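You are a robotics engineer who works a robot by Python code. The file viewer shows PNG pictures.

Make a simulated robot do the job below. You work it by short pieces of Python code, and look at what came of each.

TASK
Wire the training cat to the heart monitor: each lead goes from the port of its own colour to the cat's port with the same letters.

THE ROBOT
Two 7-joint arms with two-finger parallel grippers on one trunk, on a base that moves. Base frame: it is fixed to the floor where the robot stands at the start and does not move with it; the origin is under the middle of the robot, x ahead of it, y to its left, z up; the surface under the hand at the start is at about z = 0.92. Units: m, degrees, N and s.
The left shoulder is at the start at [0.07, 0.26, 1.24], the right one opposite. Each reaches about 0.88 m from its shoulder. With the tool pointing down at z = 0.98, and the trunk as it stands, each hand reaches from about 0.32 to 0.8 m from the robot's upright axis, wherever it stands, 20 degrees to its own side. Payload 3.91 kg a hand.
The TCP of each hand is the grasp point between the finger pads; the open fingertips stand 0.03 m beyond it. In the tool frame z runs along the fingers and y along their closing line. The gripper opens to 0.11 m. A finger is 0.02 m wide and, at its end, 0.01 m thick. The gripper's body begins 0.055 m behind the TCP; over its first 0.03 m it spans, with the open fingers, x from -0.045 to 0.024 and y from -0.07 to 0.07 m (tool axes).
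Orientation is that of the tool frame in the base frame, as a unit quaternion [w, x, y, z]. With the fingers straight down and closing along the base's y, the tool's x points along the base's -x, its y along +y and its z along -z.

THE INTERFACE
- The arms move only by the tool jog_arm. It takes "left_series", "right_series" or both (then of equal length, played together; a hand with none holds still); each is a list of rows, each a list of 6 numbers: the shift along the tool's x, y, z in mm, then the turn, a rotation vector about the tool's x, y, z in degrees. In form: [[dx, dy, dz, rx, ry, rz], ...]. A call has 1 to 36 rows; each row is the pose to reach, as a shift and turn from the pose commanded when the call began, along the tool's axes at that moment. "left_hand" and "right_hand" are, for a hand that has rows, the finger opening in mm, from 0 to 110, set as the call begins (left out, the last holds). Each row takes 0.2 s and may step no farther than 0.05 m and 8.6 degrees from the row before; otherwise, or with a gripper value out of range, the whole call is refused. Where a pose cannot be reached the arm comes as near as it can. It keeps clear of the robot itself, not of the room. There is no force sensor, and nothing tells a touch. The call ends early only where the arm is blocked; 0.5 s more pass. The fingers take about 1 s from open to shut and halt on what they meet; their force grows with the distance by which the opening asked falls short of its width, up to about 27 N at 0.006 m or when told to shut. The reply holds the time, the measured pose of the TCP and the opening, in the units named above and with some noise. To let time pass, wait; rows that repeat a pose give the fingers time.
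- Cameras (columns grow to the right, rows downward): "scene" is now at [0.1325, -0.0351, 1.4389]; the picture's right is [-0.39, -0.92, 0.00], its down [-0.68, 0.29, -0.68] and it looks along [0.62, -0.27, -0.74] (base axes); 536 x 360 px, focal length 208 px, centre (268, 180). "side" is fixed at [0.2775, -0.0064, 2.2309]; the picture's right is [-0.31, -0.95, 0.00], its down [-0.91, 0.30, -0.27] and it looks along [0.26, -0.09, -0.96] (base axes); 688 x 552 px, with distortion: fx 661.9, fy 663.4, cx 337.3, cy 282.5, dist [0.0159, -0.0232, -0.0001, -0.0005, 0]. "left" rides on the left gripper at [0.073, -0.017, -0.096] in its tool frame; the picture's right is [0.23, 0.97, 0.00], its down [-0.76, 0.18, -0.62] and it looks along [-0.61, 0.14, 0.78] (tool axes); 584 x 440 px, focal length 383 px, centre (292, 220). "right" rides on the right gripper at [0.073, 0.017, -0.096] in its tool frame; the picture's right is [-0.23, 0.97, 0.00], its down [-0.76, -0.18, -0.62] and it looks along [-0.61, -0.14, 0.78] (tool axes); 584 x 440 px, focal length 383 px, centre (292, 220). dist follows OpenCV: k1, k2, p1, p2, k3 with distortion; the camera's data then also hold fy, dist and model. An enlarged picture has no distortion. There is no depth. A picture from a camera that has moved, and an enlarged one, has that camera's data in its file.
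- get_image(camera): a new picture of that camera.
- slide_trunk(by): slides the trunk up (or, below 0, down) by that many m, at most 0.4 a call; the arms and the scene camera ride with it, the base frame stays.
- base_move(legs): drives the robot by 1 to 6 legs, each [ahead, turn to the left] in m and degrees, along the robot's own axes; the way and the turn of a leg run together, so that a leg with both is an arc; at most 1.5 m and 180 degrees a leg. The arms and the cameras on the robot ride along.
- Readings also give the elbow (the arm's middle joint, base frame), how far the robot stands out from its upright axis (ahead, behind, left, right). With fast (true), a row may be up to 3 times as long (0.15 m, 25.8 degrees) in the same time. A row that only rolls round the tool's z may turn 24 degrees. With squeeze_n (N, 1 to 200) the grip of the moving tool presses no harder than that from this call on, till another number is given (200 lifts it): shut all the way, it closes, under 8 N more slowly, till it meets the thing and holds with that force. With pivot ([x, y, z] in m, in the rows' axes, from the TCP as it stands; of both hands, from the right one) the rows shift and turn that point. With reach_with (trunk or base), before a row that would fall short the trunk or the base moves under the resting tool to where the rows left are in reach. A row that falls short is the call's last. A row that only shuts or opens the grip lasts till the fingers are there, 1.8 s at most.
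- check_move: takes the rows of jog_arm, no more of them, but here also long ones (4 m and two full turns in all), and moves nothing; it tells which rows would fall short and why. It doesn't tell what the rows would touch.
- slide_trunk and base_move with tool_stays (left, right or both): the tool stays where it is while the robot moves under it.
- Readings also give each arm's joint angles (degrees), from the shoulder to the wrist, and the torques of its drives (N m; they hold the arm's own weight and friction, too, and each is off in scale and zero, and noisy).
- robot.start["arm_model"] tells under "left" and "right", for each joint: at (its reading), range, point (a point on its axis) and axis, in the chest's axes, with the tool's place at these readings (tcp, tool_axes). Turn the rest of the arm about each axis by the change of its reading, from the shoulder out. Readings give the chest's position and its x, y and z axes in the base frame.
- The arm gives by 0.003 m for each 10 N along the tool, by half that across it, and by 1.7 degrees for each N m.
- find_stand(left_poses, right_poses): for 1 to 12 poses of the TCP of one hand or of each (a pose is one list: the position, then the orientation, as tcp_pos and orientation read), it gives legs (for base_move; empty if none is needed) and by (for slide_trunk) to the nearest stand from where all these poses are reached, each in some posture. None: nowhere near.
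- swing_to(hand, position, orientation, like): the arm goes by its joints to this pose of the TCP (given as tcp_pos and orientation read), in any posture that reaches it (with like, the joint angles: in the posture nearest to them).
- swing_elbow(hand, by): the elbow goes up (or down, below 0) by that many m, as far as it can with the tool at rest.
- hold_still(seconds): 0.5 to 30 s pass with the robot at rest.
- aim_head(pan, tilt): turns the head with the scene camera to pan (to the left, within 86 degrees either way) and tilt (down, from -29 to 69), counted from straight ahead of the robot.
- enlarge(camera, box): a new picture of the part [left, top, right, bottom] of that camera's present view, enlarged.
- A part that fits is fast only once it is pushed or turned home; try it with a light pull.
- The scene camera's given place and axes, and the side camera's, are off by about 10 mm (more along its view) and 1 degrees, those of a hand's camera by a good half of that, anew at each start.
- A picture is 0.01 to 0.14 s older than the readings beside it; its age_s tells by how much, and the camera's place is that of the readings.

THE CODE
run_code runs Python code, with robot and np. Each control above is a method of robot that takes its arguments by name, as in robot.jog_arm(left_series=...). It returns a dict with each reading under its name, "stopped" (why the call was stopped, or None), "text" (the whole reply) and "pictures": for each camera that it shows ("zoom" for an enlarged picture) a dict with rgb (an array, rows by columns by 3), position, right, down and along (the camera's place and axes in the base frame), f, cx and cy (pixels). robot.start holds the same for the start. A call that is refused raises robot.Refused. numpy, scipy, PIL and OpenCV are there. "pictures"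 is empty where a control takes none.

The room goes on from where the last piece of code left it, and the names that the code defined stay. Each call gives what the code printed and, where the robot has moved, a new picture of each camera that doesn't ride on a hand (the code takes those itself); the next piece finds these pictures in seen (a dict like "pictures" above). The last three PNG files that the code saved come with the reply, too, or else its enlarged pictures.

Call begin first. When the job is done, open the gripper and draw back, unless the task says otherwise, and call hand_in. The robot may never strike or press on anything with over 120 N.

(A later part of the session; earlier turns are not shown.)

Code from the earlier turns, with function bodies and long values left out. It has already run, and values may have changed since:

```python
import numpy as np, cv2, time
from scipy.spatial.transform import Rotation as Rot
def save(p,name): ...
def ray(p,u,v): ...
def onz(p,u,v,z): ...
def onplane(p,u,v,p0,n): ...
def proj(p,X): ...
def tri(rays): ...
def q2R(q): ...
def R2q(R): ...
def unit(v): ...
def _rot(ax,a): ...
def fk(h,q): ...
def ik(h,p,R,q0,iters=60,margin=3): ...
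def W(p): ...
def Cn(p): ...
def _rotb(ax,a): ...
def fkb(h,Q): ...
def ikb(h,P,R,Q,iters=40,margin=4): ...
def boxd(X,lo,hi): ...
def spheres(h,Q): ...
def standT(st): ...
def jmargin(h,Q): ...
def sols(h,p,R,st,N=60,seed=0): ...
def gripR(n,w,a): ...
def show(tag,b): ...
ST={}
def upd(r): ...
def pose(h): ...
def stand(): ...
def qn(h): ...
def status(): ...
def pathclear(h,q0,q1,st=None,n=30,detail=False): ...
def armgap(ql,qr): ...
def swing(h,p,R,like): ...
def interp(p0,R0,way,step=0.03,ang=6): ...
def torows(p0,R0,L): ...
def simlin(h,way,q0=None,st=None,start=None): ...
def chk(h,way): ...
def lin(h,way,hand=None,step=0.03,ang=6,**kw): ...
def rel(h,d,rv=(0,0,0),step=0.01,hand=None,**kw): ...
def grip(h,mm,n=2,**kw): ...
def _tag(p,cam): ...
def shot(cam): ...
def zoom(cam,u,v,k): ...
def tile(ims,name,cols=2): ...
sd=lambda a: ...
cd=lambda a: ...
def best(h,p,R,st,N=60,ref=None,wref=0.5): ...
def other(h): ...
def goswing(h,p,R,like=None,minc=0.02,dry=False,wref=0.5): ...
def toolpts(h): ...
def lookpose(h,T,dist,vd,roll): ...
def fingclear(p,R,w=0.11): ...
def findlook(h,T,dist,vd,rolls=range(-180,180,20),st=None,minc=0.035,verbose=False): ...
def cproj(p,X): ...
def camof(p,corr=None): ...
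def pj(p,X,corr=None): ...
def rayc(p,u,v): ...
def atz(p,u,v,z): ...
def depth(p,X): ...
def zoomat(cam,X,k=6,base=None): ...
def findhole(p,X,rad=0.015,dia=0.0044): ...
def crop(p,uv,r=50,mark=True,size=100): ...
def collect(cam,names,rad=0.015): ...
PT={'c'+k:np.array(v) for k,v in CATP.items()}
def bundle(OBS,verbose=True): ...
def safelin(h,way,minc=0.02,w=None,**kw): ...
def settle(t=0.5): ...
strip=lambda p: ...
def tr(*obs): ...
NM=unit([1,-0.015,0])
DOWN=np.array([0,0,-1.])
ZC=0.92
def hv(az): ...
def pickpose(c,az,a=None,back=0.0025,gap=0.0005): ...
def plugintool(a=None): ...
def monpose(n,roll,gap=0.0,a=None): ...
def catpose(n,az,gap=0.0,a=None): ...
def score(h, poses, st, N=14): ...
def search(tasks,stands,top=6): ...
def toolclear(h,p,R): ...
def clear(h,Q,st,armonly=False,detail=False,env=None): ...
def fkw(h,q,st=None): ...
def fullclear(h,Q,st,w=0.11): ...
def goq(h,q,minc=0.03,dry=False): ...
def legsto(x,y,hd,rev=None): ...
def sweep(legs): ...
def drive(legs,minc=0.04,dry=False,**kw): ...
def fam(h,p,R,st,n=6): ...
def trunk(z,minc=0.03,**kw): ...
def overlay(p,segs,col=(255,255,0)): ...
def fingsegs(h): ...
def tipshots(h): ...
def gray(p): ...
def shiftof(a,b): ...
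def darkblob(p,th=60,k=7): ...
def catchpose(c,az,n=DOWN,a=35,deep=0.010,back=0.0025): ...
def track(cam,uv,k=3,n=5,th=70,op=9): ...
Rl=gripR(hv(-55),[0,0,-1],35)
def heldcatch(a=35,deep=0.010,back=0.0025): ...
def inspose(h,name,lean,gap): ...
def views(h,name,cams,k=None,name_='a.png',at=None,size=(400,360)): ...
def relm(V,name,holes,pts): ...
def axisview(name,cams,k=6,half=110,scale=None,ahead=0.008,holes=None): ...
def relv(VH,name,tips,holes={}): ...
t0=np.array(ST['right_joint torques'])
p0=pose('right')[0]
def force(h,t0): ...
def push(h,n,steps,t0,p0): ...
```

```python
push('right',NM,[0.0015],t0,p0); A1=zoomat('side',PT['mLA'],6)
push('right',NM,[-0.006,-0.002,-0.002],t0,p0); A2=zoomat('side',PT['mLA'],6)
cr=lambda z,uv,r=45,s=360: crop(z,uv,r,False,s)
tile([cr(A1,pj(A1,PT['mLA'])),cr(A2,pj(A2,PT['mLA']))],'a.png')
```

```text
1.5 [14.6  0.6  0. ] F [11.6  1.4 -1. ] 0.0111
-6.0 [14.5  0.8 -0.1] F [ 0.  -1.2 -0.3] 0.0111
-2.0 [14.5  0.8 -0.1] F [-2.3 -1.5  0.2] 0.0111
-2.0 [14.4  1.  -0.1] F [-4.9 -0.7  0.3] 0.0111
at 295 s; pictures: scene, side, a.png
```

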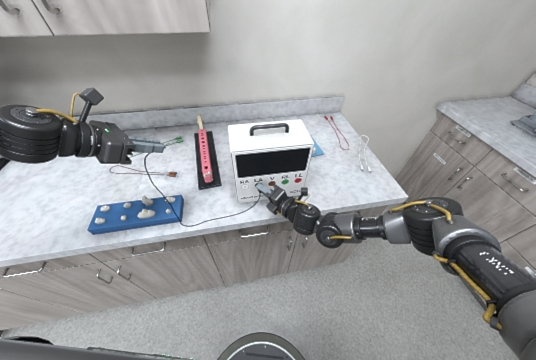

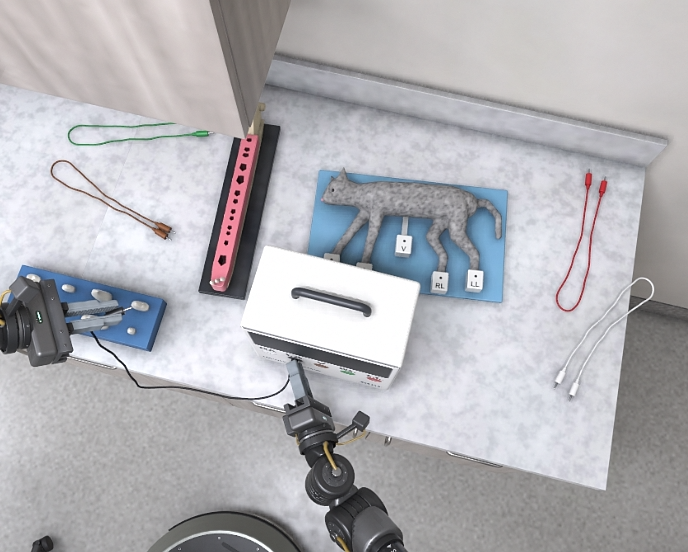

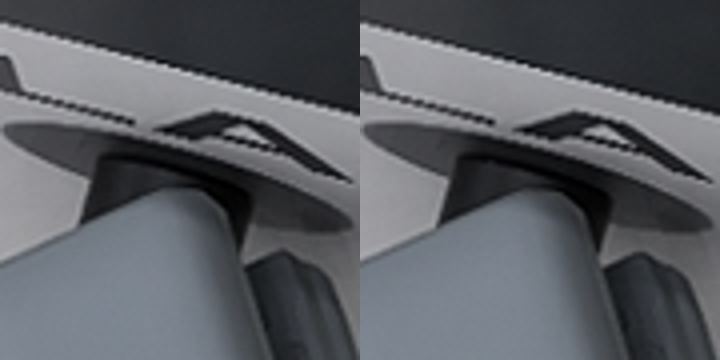

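```python
push('right',NM,[0.0035],t0,p0)
grip('right',32,n=4); p,R=pose('right')
rel('right',-R[:,2]*0.03+[0,-0.01,0],step=0.006)
rel('right',[-0.05,-0.08,0.03],step=0.02); settle(); status()
A1=zoomat('side',PT['mLA']-NM*0.015,6); A2=zoomat('scene',PT['mLA']-NM*0.015,6)
tile([crop(A1,pj(A1,PT['mLA']-NM*0.015),120,False,360),A2],'a.png')
```

```text
3.5 [14.4  0.7  0.1] F [ 3.1 -0.6  1. ] 0.0111
stand [ -0.198   0.369 -16.34    1.411] t 301.0
left [0.3792 0.5399 1.2819] z [ 0.467 -0.673 -0.573] x [ 0.329 -0.47   0.819] w 0.0119 q [-31.0, 113.0, 17.0, 130.0, -11.0, -6.0, -79.0] clr 0.221
right [0.318  0.1442 1.066 ] z [ 0.829  0.523 -0.197] x [ 0.559 -0.781  0.279] w 0.0321 q [66.0, 34.0, -122.0, 101.0, 39.0, -17.0, -43.0] clr 0.107
at 301 s; pictures: scene, side, a.png
```

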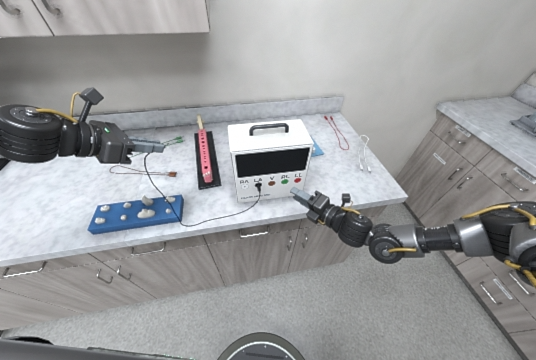

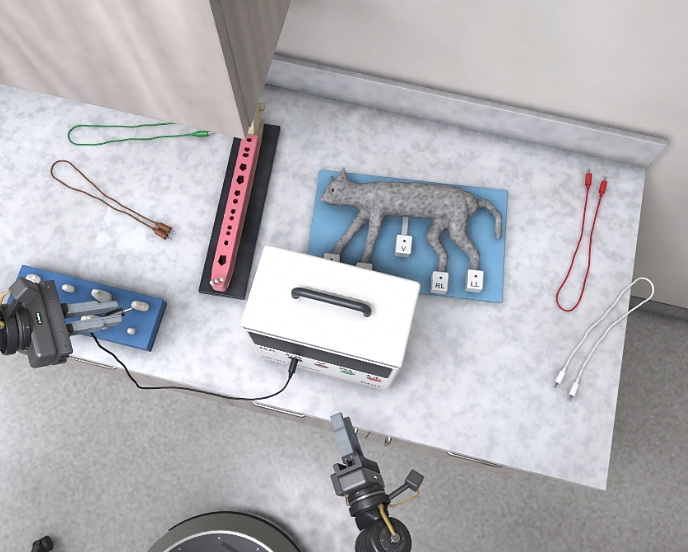

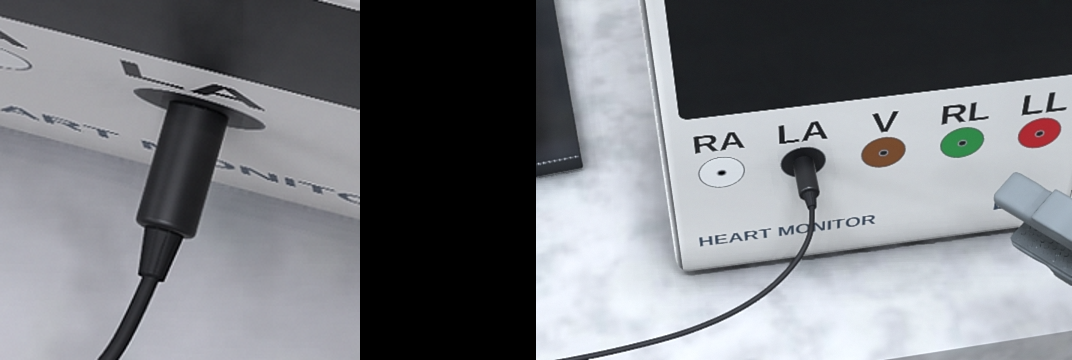

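```python
pc,Rc_=inspose('left','cLA',-110,0.01)
for st in [(0.02,0.305,-16,1.33),(0.02,0.305,-25,1.33),(0.02,0.305,-35,1.33),(0.02,0.305,-25,1.4)]:
    show(st,best('left',pc,Rc_,st))
    for vd,d in [([0.3,1,-0.8],0.3),([0.1,0.6,-1],0.33),([0.25,1,-0.6],0.33)]:
        o=findlook('right',PT['cLA'],d,vd,st=st,minc=0.03)
        print('   ',vd,None if o is None else (o[1],o[2].round(3),o[4][0].round().tolist(),np.round(o[4][1:],3)))
Rmid=Rot.from_rotvec(Rl[:,2]*np.radians(-90)).as_matrix()@Rl; print(Rmid[:,0])
Rmid=Rot.from_rotvec(Rl[:,2]*np.radians(90)).as_matrix()@Rl; print(Rmid[:,0])
```

```text
(0.02, 0.305, -16, 1.33) ([86, 17, -102, 62, -51, 28, 48], 'arm 0.040 jm 33 all 0.018')
    [0.3, 1, -0.8] None
    [0.1, 0.6, -1] None
    [0.25, 1, -0.6] (100, array([0.594, 0.014, 1.067]), [72.0, 40.0, -82.0, 98.0, -33.0, -10.0, -23.0], array([ 0.089, 46.283,  0.043]))
(0.02, 0.305, -25, 1.33) ([81, 33, -92, 75, -55, 19, 50], 'arm 0.053 jm 29 all 0.018')
    [0.3, 1, -0.8] None
    [0.1, 0.6, -1] None
    [0.25, 1, -0.6] (120, array([0.597, 0.016, 1.07 ]), [96.0, 19.0, -118.0, 85.0, -21.0, 6.0, 12.0], array([ 0.081, 29.122,  0.048]))
(0.02, 0.305, -35, 1.33) ([79, 50, -90, 88, -53, 14, 54], 'arm 0.056 jm 31 all 0.018')
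    [0.3, 1, -0.8] None
    [0.1, 0.6, -1] None
    [0.25, 1, -0.6] (100, array([0.594, 0.014, 1.067]), [92.0, 8.0, -119.0, 76.0, -8.0, 8.0, -9.0], array([ 0.089, 28.05 ,  0.043]))
(0.02, 0.305, -25, 1.4) ([78, 31, -101, 69, -45, 21, 48], 'arm 0.054 jm 39 all 0.018')
    [0.3, 1, -0.8] None
    [0.1, 0.6, -1] None
    [0.25, 1, -0.6] (100, array([0.594, 0.014, 1.067]), [69.0, 25.0, -89.0, 81.0, -26.0, -3.0, -32.0], array([ 0.089, 47.868,  0.043]))
[0.8192 0.5736 0.    ]
[-0.8192 -0.5736  0.    ]
at 301 s; pictures: none, as the robot has not moved
```

```python
pv,Rv=lookpose('right',PT['cLA'],0.33,[0.25,1,-0.6],110)
safelin('right',[(np.array([0.28,-0.02,1.15]),pose('right')[1]),(np.array([0.36,-0.04,1.17]),Rv)],hand=100)
Rm=gripR(hv(-60),[0,0,-1],45); Rm=Rot.from_rotvec(Rm[:,2]*np.radians(-90)).as_matrix()@Rm
Rd=gripR(DOWN,hv(-90),35)
way=[(np.array([0.38,0.49,1.2]),Rm),(np.array([0.36,0.46,1.15]),Rd)]
safelin('left',way); status()
```

```text
stand [ -0.196   0.368 -16.34    1.418] t 309.8
left [0.3606 0.4602 1.1512] z [ 0.008 -0.569 -0.822] x [-0.001  0.822 -0.569] w 0.0119 q [-62.0, 136.0, 31.0, 114.0, -13.0, 10.0, 81.0] clr 0.124
right [ 0.3597 -0.0394  1.1686] z [ 0.588  0.472 -0.656] x [ 0.663 -0.746  0.058] w 0.0997 q [99.0, 46.0, -122.0, 93.0, -15.0, 10.0, -7.0] clr 0.141
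at 310 s; pictures: scene, side
```

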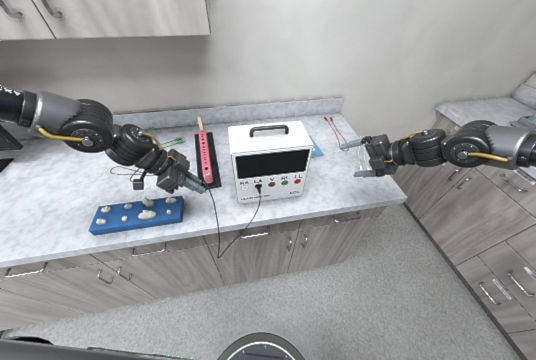

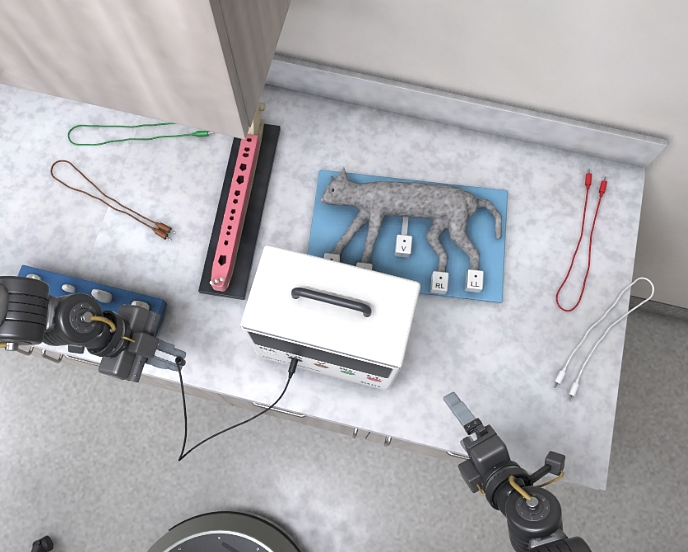

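```python
r=upd(robot.base_move(legs=[[0,-20]],tool_stays='left')); status(); print(Cn(ST['left_elbow']))
r=upd(robot.swing_elbow(hand='left',by=-0.3)); status(); print(Cn(ST['left_elbow']))
```

```text
stand [ -0.196   0.37  -36.16    1.409] t 314.6
left [0.3603 0.4602 1.1505] z [ 0.004 -0.567 -0.824] x [-0.004  0.824 -0.567] w 0.0119 q [-13.0, 94.0, 0.0, 128.0, -44.0, 5.0, 74.0] clr 0.126
right [ 0.1873 -0.2037  1.1696] z [ 0.714  0.245 -0.656] x [ 0.37  -0.928  0.055] w 0.0997 q [100.0, 46.0, -123.0, 94.0, -15.0, 10.0, -6.0] clr 0.305
[0.2659 0.8213 1.4255]
stand [ -0.198   0.369 -36.142   1.409] t 315.2
left [0.3605 0.4604 1.1505] z [ 0.005 -0.569 -0.822] x [-0.006  0.822 -0.569] w 0.0119 q [-14.0, 92.0, 4.0, 128.0, -47.0, 5.0, 74.0] clr 0.126
right [ 0.1875 -0.2034  1.1697] z [ 0.714  0.245 -0.656] x [ 0.37  -0.928  0.055] w 0.0997 q [100.0, 46.0, -123.0, 94.0, -15.0, 10.0, -6.0] clr 0.305
[0.2635 0.8245 1.4109]
at 315 s; pictures: scene, side
```

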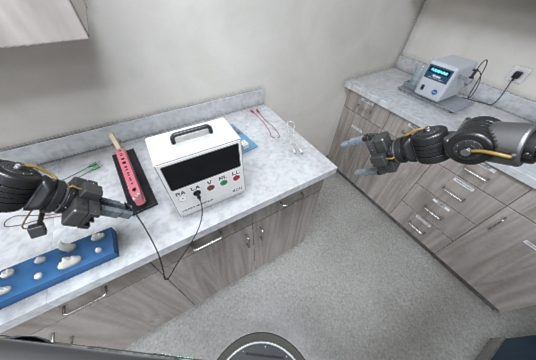

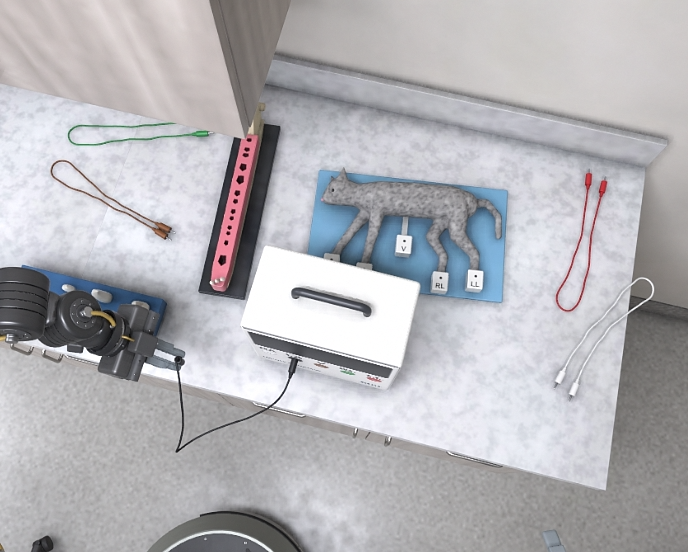

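```python
p,R=pose('left'); st=stand()
for dp in ([0,0,0],[0.02,-0.04,0],[0.03,-0.03,-0.03]):
    Q=sols('left',p+dp,R,st,200); Q=Q[(Q[:,1]<88)&(Q[:,2]<10)]; Q=Q[np.argsort(Q[:,0])]
    for q in Q[np.unique(np.linspace(0,len(Q)-1,5).astype(int))] if len(Q) else []:
        path=np.linspace(qn('left'),q,20); P_=np.array([fkw('left',x)[0] for x in path])
        print(dp,q.round().tolist(),'dev',np.abs(P_-p).max(0).round(3),fullclear('left',path,st,0.012))
```

```text
[0, 0, 0] [-3.0, 87.0, -3.0, 127.0, -54.0, 4.0, 73.0] dev [0.001 0.002 0.001] (0.097, 'fingers')
[0, 0, 0] [-3.0, 86.0, -3.0, 127.0, -55.0, 4.0, 73.0] dev [0.001 0.002 0.001] (0.097, 'fingers')
[0, 0, 0] [-2.0, 81.0, 2.0, 127.0, -62.0, 4.0, 73.0] dev [0.001 0.003 0.001] (0.097, 'fingers')
[0, 0, 0] [0.0, 76.0, 6.0, 127.0, -71.0, 3.0, 73.0] dev [0.001 0.004 0.001] (0.097, 'fingers')
[0, 0, 0] [3.0, 71.0, 9.0, 127.0, -77.0, 3.0, 72.0] dev [0.001 0.004 0.001] (0.097, 'fingers')
[0.02, -0.04, 0] [23.0, 68.0, -9.0, 122.0, -80.0, -1.0, 74.0] dev [0.02  0.04  0.004] (0.052, 'fingers')
[0.02, -0.04, 0] [26.0, 72.0, -17.0, 123.0, -73.0, 0.0, 75.0] dev [0.02  0.04  0.004] (0.052, 'fingers')
[0.02, -0.04, 0] [45.0, 80.0, -46.0, 123.0, -60.0, 2.0, 76.0] dev [0.02  0.04  0.004] (0.052, 'fingers')
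[0.02, -0.04, 0] [101.0, 82.0, -112.0, 124.0, -46.0, 3.0, 77.0] dev [0.02  0.041 0.009] (0.052, 'fingers')
[0.02, -0.04, 0] [127.0, 79.0, -143.0, 124.0, -38.0, 4.0, 78.0] dev [0.02  0.056 0.015] (0.05, 'fingers')
[0.03, -0.03, -0.03] [16.0, 65.0, -5.0, 118.0, -80.0, -3.0, 67.0] dev [0.03 0.03 0.03] (0.057, 'fingers')
[0.03, -0.03, -0.03] [19.0, 71.0, -15.0, 118.0, -70.0, -1.0, 68.0] dev [0.03 0.03 0.03] (0.057, 'fingers')
[0.03, -0.03, -0.03] [31.0, 78.0, -35.0, 119.0, -59.0, 1.0, 69.0] dev [0.03 0.03 0.03] (0.057, 'fingers')
[0.03, -0.03, -0.03] [83.0, 82.0, -98.0, 120.0, -45.0, 3.0, 71.0] dev [0.03 0.03 0.03] (0.057, 'fingers')
[0.03, -0.03, -0.03] [121.0, 79.0, -143.0, 120.0, -34.0, 4.0, 73.0] dev [0.03  0.047 0.035] (0.052, 'fingers')
at 315 s; pictures: none, as the robot has not moved
```

```python
swing('left',p+np.array([0.02,-0.03,0.0]),R,[45,80,-46,123,-60,2,76]); status()
if qn('left')[1]<88 and qn('left')[0]>10:
    r=upd(robot.base_move(legs=[[0,19]],tool_stays='left')); status(); print(Cn(ST['left_elbow']))
```

```text
stand [ -0.197   0.37  -36.15    1.388] t 318.0
left [0.3796 0.4312 1.1497] z [ 0.003 -0.571 -0.821] x [-0.01   0.821 -0.571] w 0.0119 q [-33.0, 105.0, 14.0, 125.0, -32.0, 7.0, 80.0] clr 0.096
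right [ 0.1875 -0.2035  1.1698] z [ 0.714  0.245 -0.656] x [ 0.37  -0.928  0.055] w 0.0997 q [105.0, 46.0, -126.0, 94.0, -14.0, 11.0, -3.0] clr 0.299
at 318 s; pictures: scene, side
```

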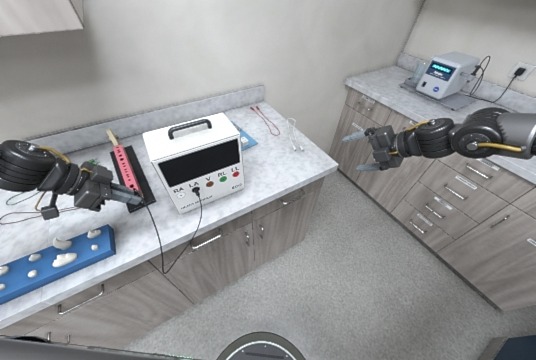

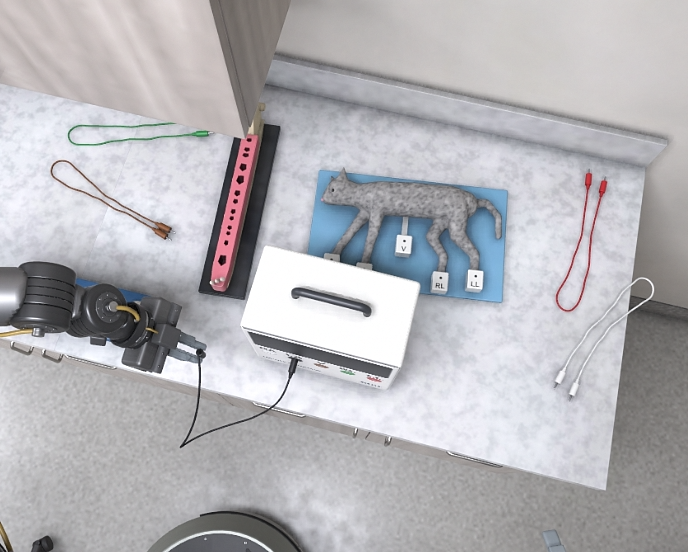

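```python
rel('left',[-0.02,0.03,-0.03],step=0.015)
upd(robot.slide_trunk(by=0.04,tool_stays='left'))
r=upd(robot.base_move(legs=[[0,-8]],tool_stays='left')); print(qn('left'),Cn(ST['left_elbow']))
r=upd(robot.swing_elbow(hand='left',by=-0.12)); status(); print(Cn(ST['left_elbow']))
```

```text
[-41.9  67.7  41.1 126.7 -66.2   0.1  63.1] [0.2369 0.8082 1.3175]
stand [ -0.197   0.369 -44.09    1.427] t 325.9
left [0.3613 0.4616 1.1197] z [ 0.001 -0.568 -0.823] x [-0.005  0.823 -0.568] w 0.0119 q [-25.0, 59.0, 39.0, 126.0, -83.0, -1.0, 62.0] clr 0.123
right [ 0.106  -0.2524  1.21  ] z [ 0.741  0.144 -0.656] x [ 0.239 -0.97   0.056] w 0.0997 q [105.0, 46.0, -126.0, 94.0, -14.0, 11.0, -3.0] clr 0.299
[0.2267 0.7854 1.2564]
at 326 s; pictures: scene, side
```

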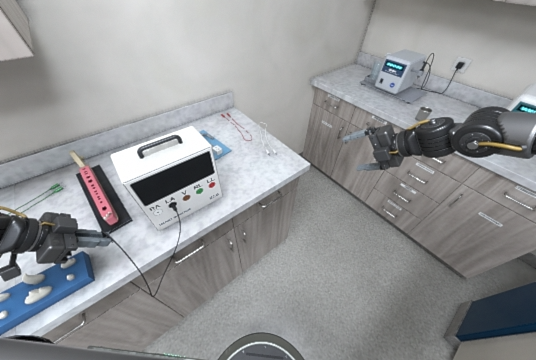

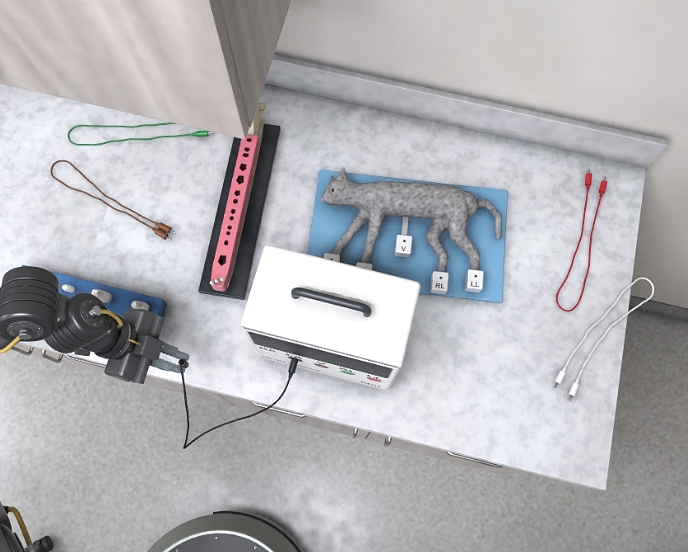

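```python
r=upd(robot.base_move(legs=[[0,14]],tool_stays='left')); print(qn('left'),Cn(ST['left_elbow']))
r=upd(robot.base_move(legs=[[0,14]],tool_stays='left')); status(); print(Cn(ST['left_elbow']))
```

```text
[ 20.1  59.5  -8.7 118.4 -83.6  -4.9  64.3] [0.2392 0.787  1.2495]
stand [ -0.198   0.368 -16.393   1.427] t 332.3
left [0.3615 0.4568 1.12  ] z [ 0.004 -0.563 -0.826] x [-0.005  0.826 -0.563] w 0.0119 q [48.0, 45.0, -38.0, 105.0, -84.0, -7.0, 60.0] clr 0.118
right [ 0.3572 -0.0407  1.21  ] z [ 0.586  0.472 -0.659] x [ 0.662 -0.747  0.054] w 0.0997 q [104.0, 46.0, -125.0, 94.0, -16.0, 12.0, -4.0] clr 0.165
[0.2261 0.7805 1.2546]
at 332 s; pictures: scene, side
```

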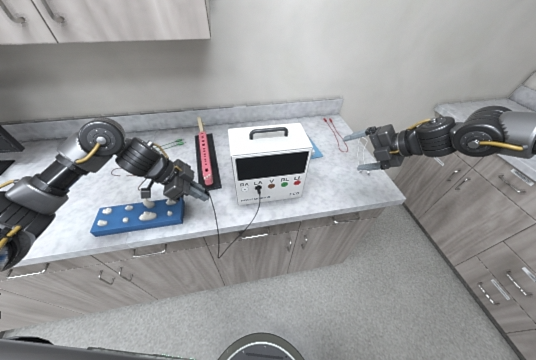

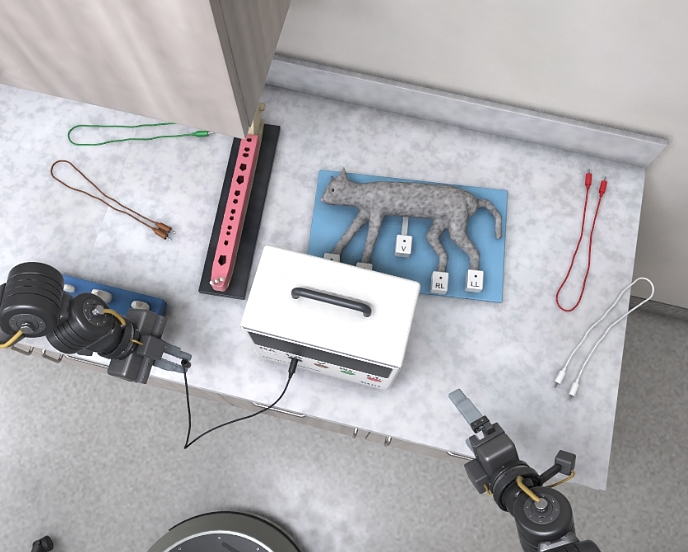

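```python
upd(robot.swing_elbow(hand='left',by=0.06))
safelin('left',[(np.array([0.38,0.47,1.27]),Rd),(np.array([0.47,0.45,1.24]),Rd),(np.array([0.52,0.43,1.15]),Rd)],step=0.015); status()
a=zoom('scene',235,200,3); save(a,'a.png')
```

```text
stand [ -0.198   0.368 -16.401   1.422] t 338.9
left [0.5216 0.4317 1.1504] z [ 0.    -0.57  -0.822] x [ 0.002  0.822 -0.57 ] w 0.0119 q [84.0, 36.0, -88.0, 62.0, -62.0, 22.0, 46.0] clr 0.071
right [ 0.3569 -0.0405  1.2102] z [ 0.586  0.472 -0.659] x [ 0.662 -0.747  0.054] w 0.0997 q [105.0, 46.0, -125.0, 94.0, -16.0, 12.0, -3.0] clr 0.164
at 339 s; pictures: scene, side, a.png
```

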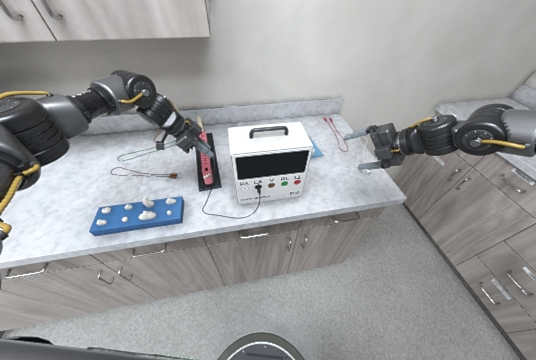

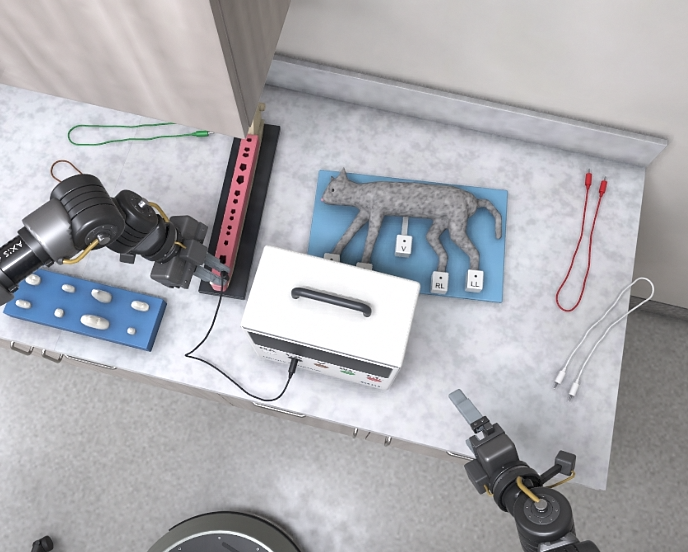

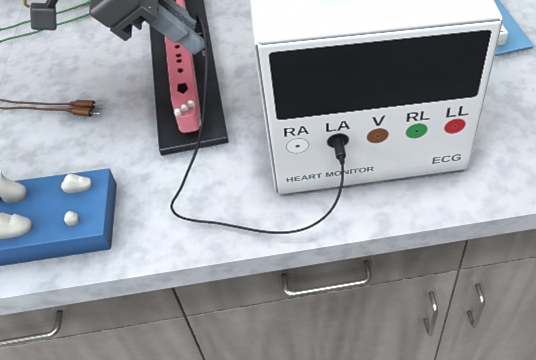

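```python
trunk(1.385)
ok=drive([[0.13,0]],minc=0.025)
if ok:
    upd(robot.base_move(legs=[[0.09,-6]],tool_stays='left')); status(); print(Cn(ST['left_elbow']))
```

```text
trunk {'left': (0.055, 'fingers'), 'right': (0.077, 'fingers')}
drive [[0.13, 0.0]] -> [ -0.073   0.333 -16.401   1.387] {'left': (0.035, 'fingers'), 'right': (0.076, 'fingers')}
 at [ -0.074   0.333 -16.279   1.386]
stand [  0.012   0.303 -22.339   1.387] t 345.6
left [0.6459 0.396  1.1139] z [-0.    -0.569 -0.822] x [-0.003  0.822 -0.569] w 0.0119 q [76.0, 60.0, -79.0, 98.0, -60.0, 11.0, 61.0] clr 0.042
right [ 0.5229 -0.162   1.1741] z [ 0.632  0.407 -0.66 ] x [ 0.58  -0.813  0.054] w 0.0997 q [105.0, 46.0, -125.0, 94.0, -16.0, 12.0, -3.0] clr 0.230
[0.4906 0.727  1.3404]
at 346 s; pictures: scene, side
```

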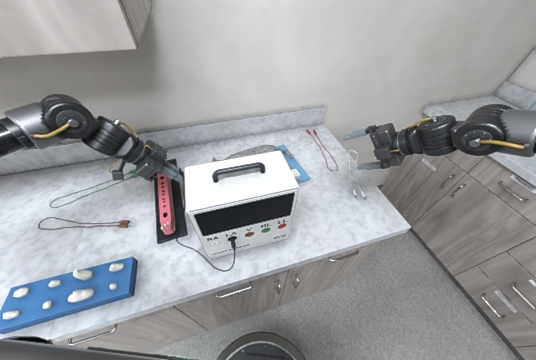

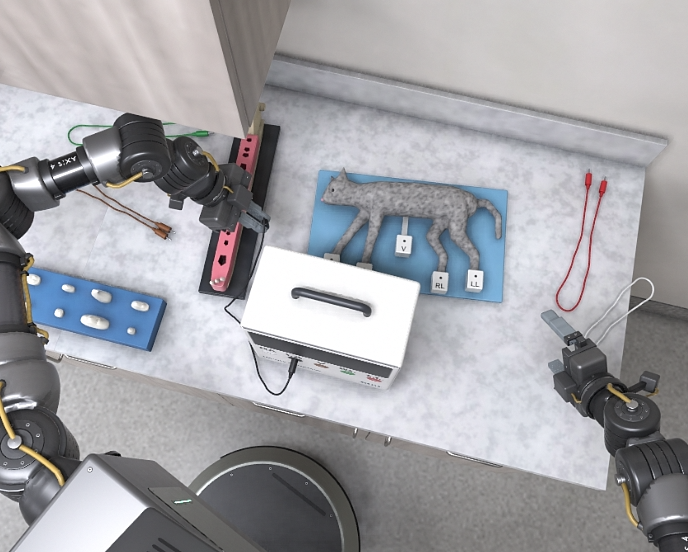

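```python
pc,Rc_=inspose('left','cLA',-114,0.012)
ok=safelin('left',[(np.array([0.69,0.37,1.09]),Rc_),(pc+[0.015,0.06,0.05],Rc_)],minc=0.015,step=0.015); print(clear('left',qn('left'),stand(),detail=True)['monitor'])
safelin('right',[(pv+[0,-0.02,0.02],Rv)],minc=0.02)
if ok: ok=safelin('left',[(pc+[0,0,0.03],Rc_)],minc=0.012,step=0.01)
settle(); status()
a=shot('left'); b=shot('right'); tile([a,b],'a.png')
```

```text
[0.0377]
stand [  0.01    0.303 -22.31    1.388] t 352.9
left [0.6563 0.2025 1.0468] z [-0.234 -0.525 -0.819] x [ 0.334  0.747 -0.574] w 0.0119 q [78.0, 25.0, -89.0, 60.0, -62.0, 22.0, 36.0] clr 0.020
right [ 0.5957 -0.0038  1.0894] z [ 0.581  0.471 -0.664] x [ 0.665 -0.744  0.055] w 0.0997 q [92.0, 24.0, -123.0, 85.0, -10.0, 3.0, -0.0] clr 0.063
at 353 s; pictures: scene, side, a.png
```

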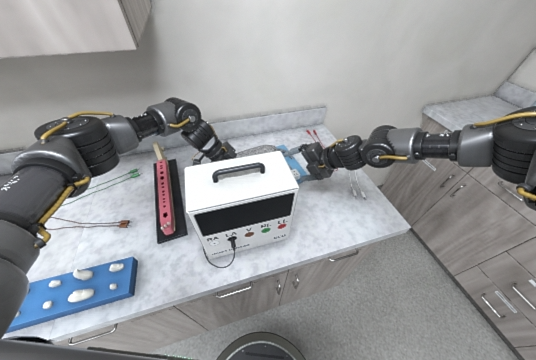

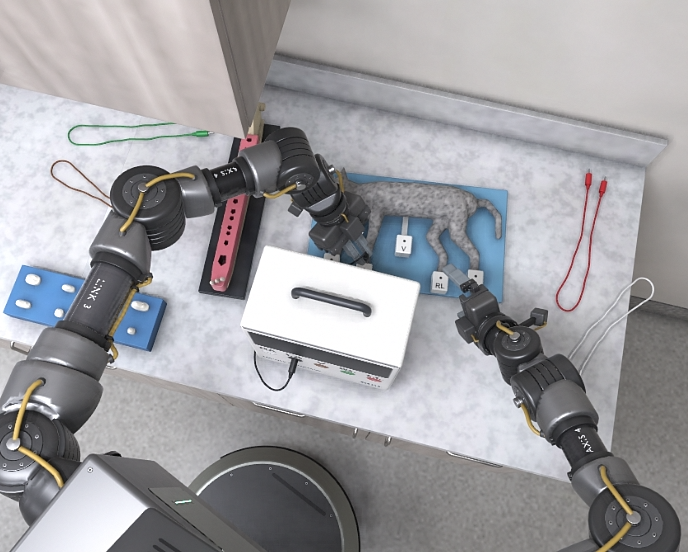

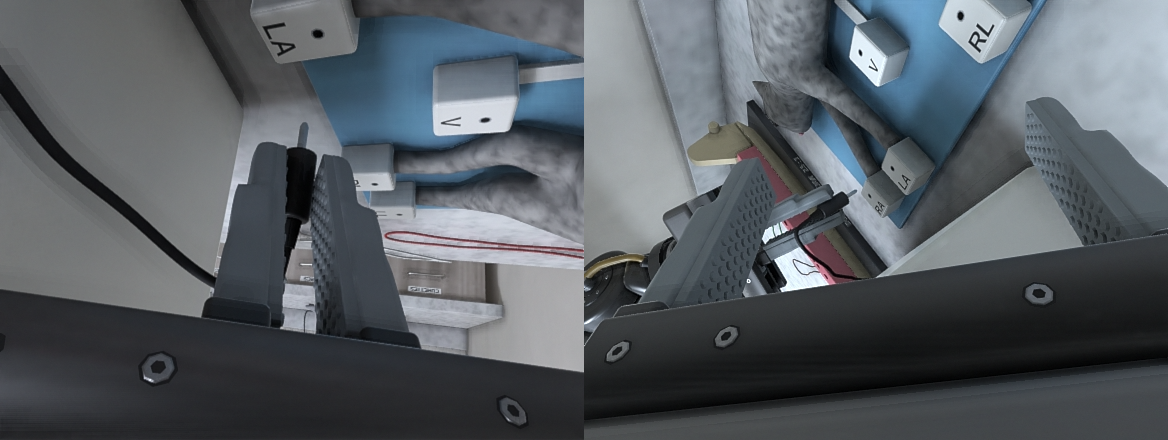

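```python
p,R=pose('left'); rel('left',pc-p+[0,0,-0.001],step=0.006); settle()
VH=axisview('cLA',['left','right'],k=5,ahead=0.012)
```

```text
{'left': [179.5, 30.8], 'right': [297.5, 137.2]}
at 355 s; pictures: scene, side, a.png
```

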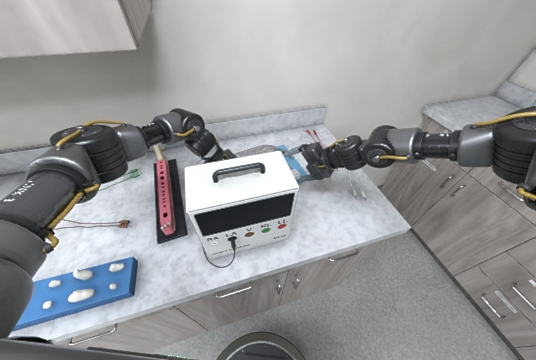

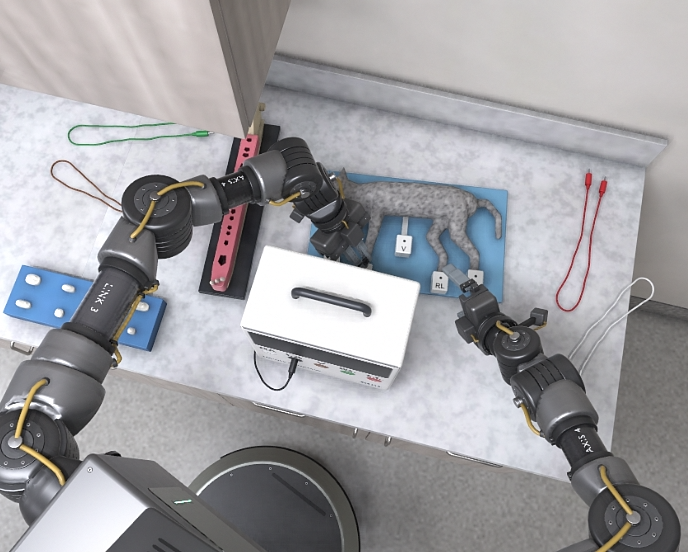

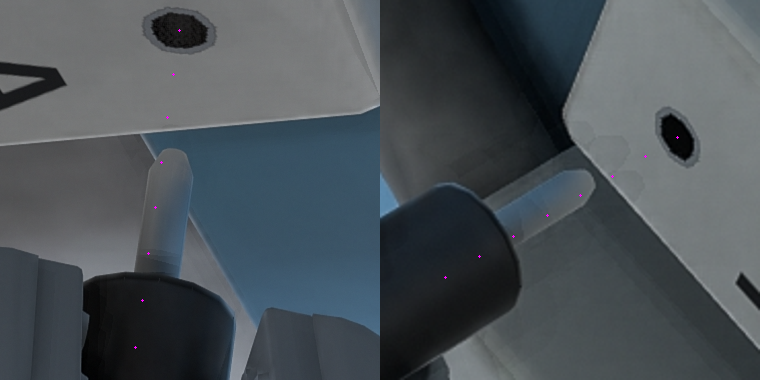

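```python
g,lat=relv(VH,'cLA',{'left':(173,152),'right':(209,179)})
rel('left',DOWN*(g-0.003)-lat,step=0.003); settle()
VH=axisview('cLA',['left','right'],k=5,ahead=0.006)
```

```text
gap 10.6 lat [ 0.67 -0.72  0.  ] [0.03, 0.07]
{'left': [163.8, 106.9], 'right': [248.8, 165.6]}
at 357 s; pictures: scene, side, a.png
```

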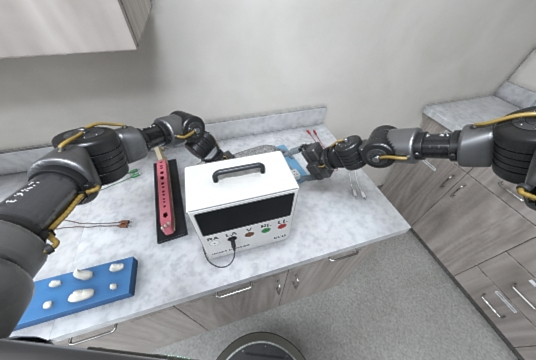

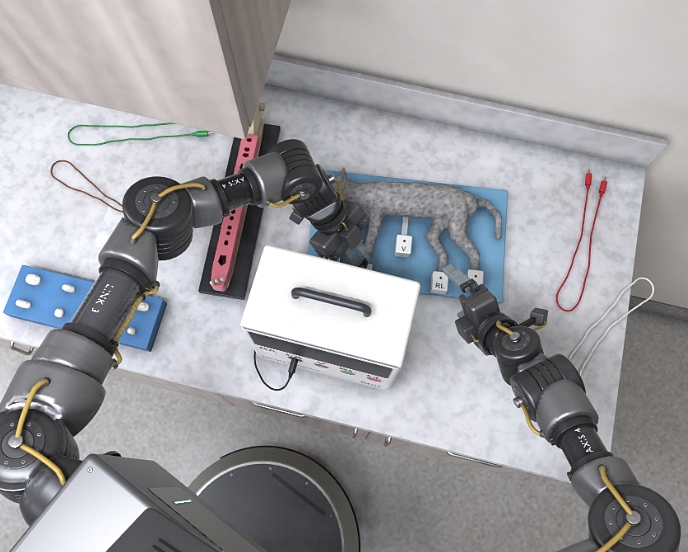

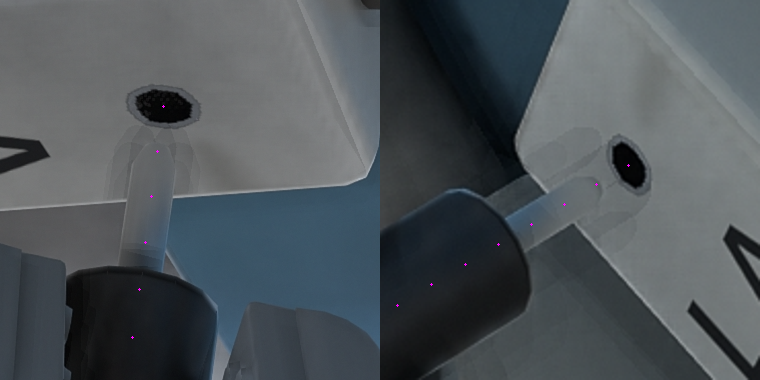

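```python
g,lat=relv(VH,'cLA',{'left':(157,147),'right':(217,184)})
t0=np.array(ST['left_joint torques']); p0=pose('left')[0]
push('left',DOWN,[0.004,0.004],t0,p0)
VH=axisview('cLA',['left','right'],k=5,ahead=0.006)
```

```text
gap 3.8 lat [0.01 0.26 0.  ] [0.05, 0.12]
4.0 [ 2.   0.6 -5. ] F [-0.2 -0.  -0.3] 0.0119
4.0 [ 1.8  0.8 -7.3] F [ 0.8  1.5 -3.5] 0.0119
{'left': [199.9, 121.0], 'right': [237.4, 160.4]}
at 360 s; pictures: scene, side, a.png
```

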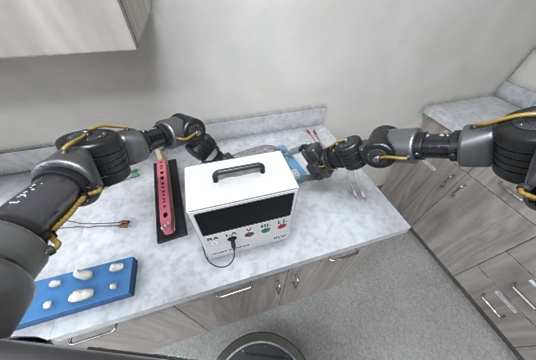

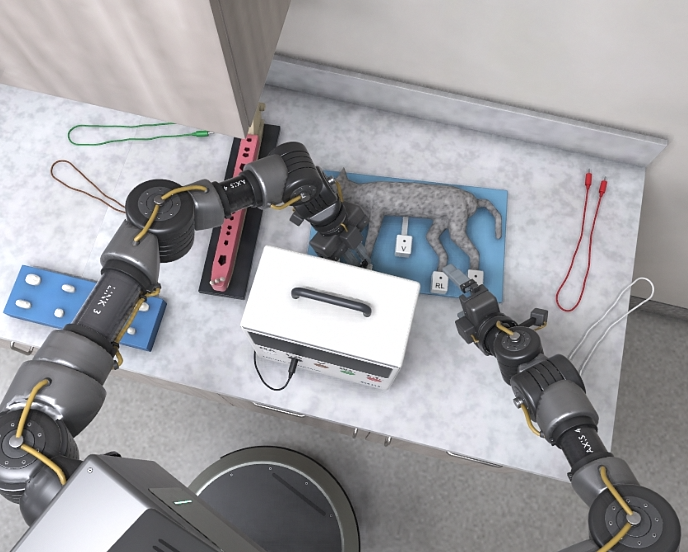

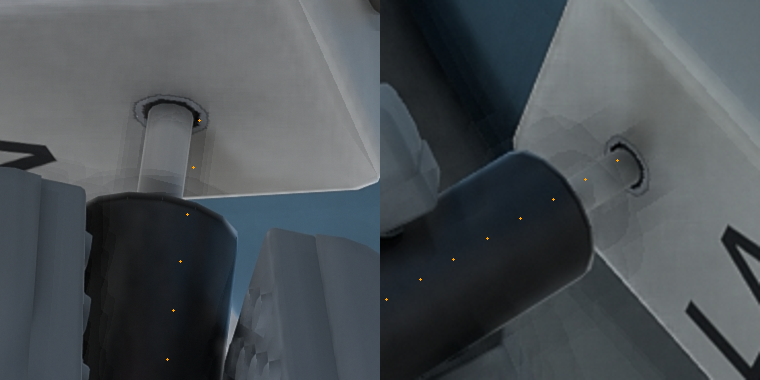

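```python
push('left',DOWN,[0.004,0.004,0.003,0.002,0.002],t0,p0)
VH=axisview('cLA',['left','right'],k=5,ahead=0.004)
```

```text
4.0 [  1.6   0.4 -11.1] F [-0.1  0.4 -2.6] 0.0119
4.0 [  1.    0.8 -13.2] F [ 0.5  0.1 -7.9] 0.0119
3.0 [  1.4   0.2 -12.4] F [  0.4  -0.3 -10.5] 0.0119
2.0 [  0.7   0.6 -16.7] F [ 0.2 -0.2 -8.4] 0.0119
2.0 [  0.8   1.  -16.7] F [ -0.   -0.1 -10.8] 0.0119
{'left': [196.2, 141.3], 'right': [221.8, 170.6]}
at 366 s; pictures: scene, side, a.png
```

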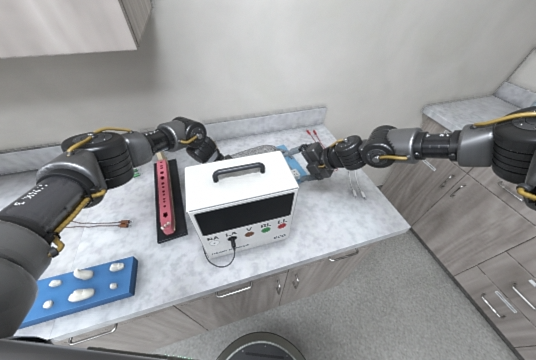

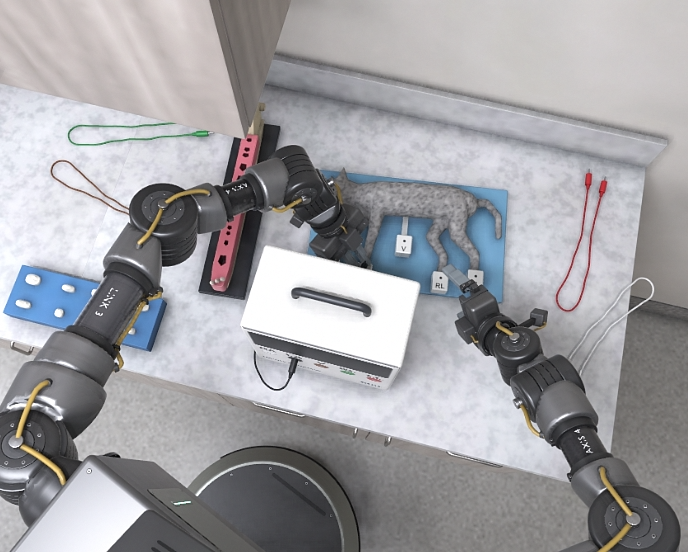

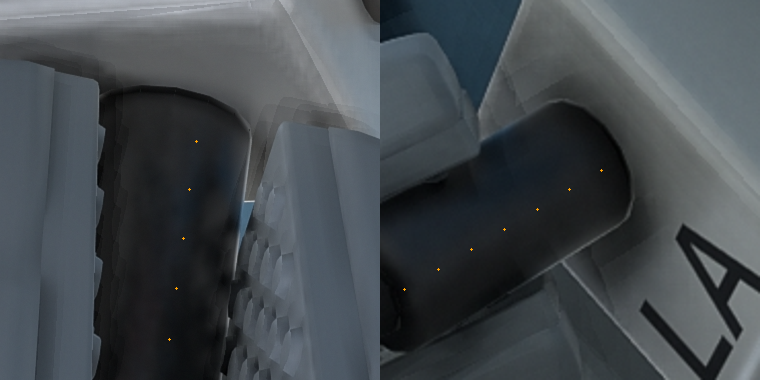

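```python
push('left',DOWN,[-0.006,-0.003,0.0025],t0,p0)
grip('left',30,n=4)
rel('left',-hv(-114)*0.02+[0,0,0.012],step=0.006)
a=shot('right')
rel('left',-hv(-114)*0.04+[0,0.01,0.03],step=0.01); settle(); b=shot('right'); status()
tile([a,b],'a.png')
```

```text
-6.0 [  0.8   0.8 -16.6] F [0.5 2.2 0. ] 0.0119
-3.0 [  0.8   0.5 -16.4] F [0.5 2.7 6.8] 0.0119
2.5 [  0.8   0.6 -16.4] F [0.7 0.  1.6] 0.0119
stand [  0.012   0.304 -22.31    1.388] t 374.3
left [0.6803 0.2675 1.0345] z [-0.235 -0.526 -0.818] x [ 0.334  0.746 -0.576] w 0.0297 q [78.0, 30.0, -91.0, 57.0, -63.0, 26.0, 28.0] clr 0.046
right [ 0.5943 -0.0029  1.0895] z [ 0.584  0.469 -0.663] x [ 0.663 -0.747  0.055] w 0.0997 q [92.0, 24.0, -123.0, 85.0, -10.0, 3.0, -0.0] clr 0.062
at 374 s; pictures: scene, side, a.png
```

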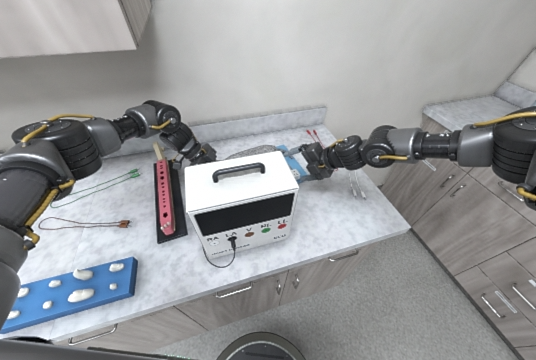

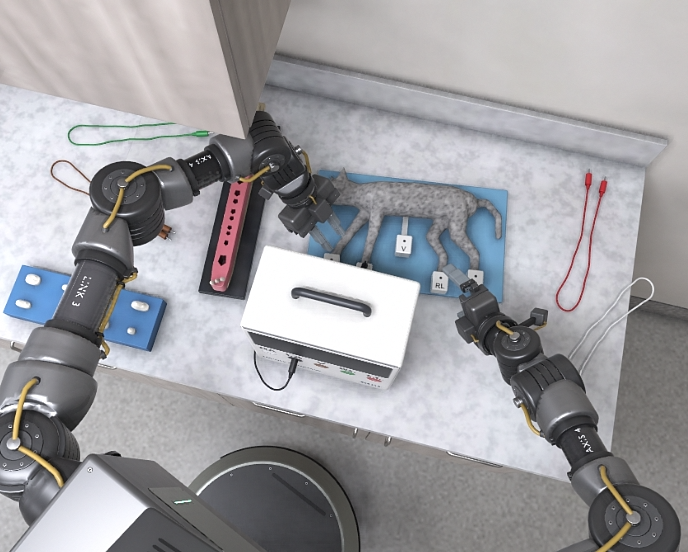

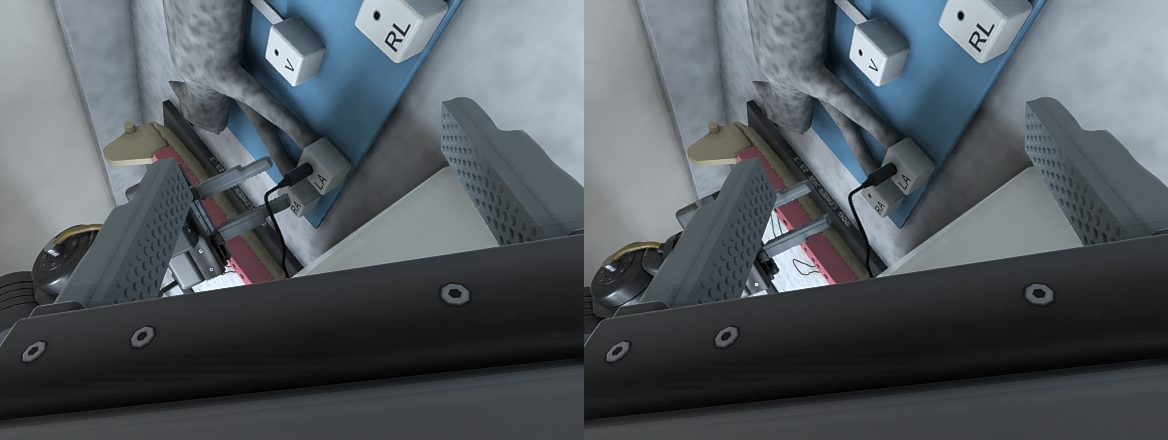

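```python
def vertR(az):
    x=hv(az); z=DOWN; return np.c_[x,np.cross(z,x),z]
safelin('right',[(np.array([0.50,-0.14,1.17]),Rv)])
p,R=pose('left')
ok=safelin('left',[(np.array([0.70,0.36,1.09]),R),(np.array([0.67,0.55,1.10]),gripR(DOWN,hv(-114),22)),(np.array([0.66,0.79,1.02]),vertR(65))],hand=40); settle(); status()
a=shot('left'); save(a,'a.png')
```

```text
stand [  0.011   0.302 -22.31    1.396] t 381.4
left [0.6608 0.7896 1.018 ] z [ 0.001  0.002 -1.   ] x [0.419 0.908 0.002] w 0.0398 q [86.0, 72.0, -112.0, 63.0, -66.0, 10.0, -9.0] clr 0.078
right [ 0.5015 -0.1414  1.1704] z [ 0.582  0.468 -0.664] x [ 0.663 -0.746  0.055] w 0.0997 q [102.0, 48.0, -122.0, 97.0, -18.0, 13.0, -9.0] clr 0.210
at 381 s; pictures: scene, side, a.png
```

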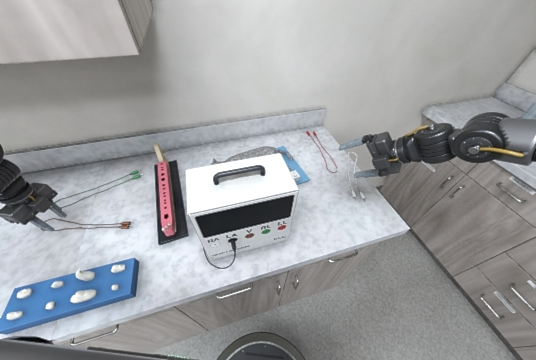

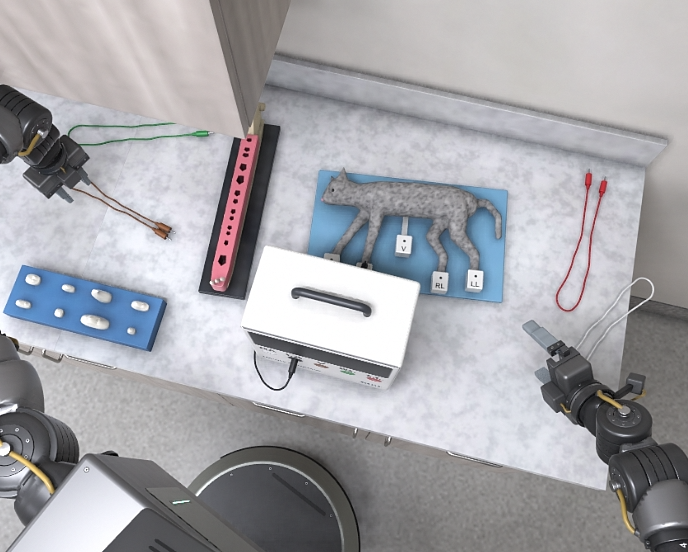

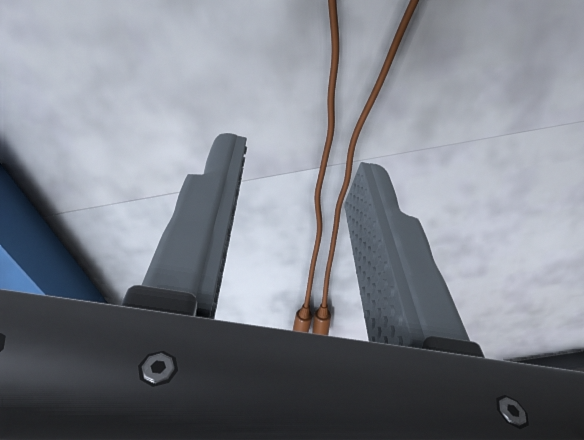

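```python
s1=atz(a,333,10,0.922); s2=atz(a,332,70,0.922); s3=atz(a,412,10,0.922); print(s1,s2,s3)
azs=np.degrees(np.arctan2(*(s1-s2)[[1,0]])); gpt=(s1+s2)/2+hv(azs)*0.004; print(azs)
Rs_=vertR(azs); pg=np.array([gpt[0],gpt[1],ZC+0.03])
lin('left',[(pg+[0,0,0.025],Rs_)],hand=18,step=0.02); settle()
p,R=pose('left'); rel('left',pg+[0,0,0.0002]-p,step=0.006); settle(); print(pose('left')[0]-pg)
b=zoom('left',290,170,2)
grip('left',0,n=3); print(ST['left_gripper_width'])
rel('left',[0,0,0.008]); rel('left',[-0.06,0.055,0],step=0.008); rel('left',[0,0,-0.005]); grip('left',18,n=3)
rel('left',[0,0,0.07],step=0.02); settle()
c=zoom('side',130,215,4); tile([b,c['rgb'][50:490]],'a.png')
```

```text
[0.6825 0.829  0.922 ] [0.6785 0.8039 0.922 ] [0.716  0.8221 0.922 ]
81.09034795004781
[ 0.0011 -0.0001 -0.    ]
0.0024
at 393 s; pictures: scene, side, a.png
```

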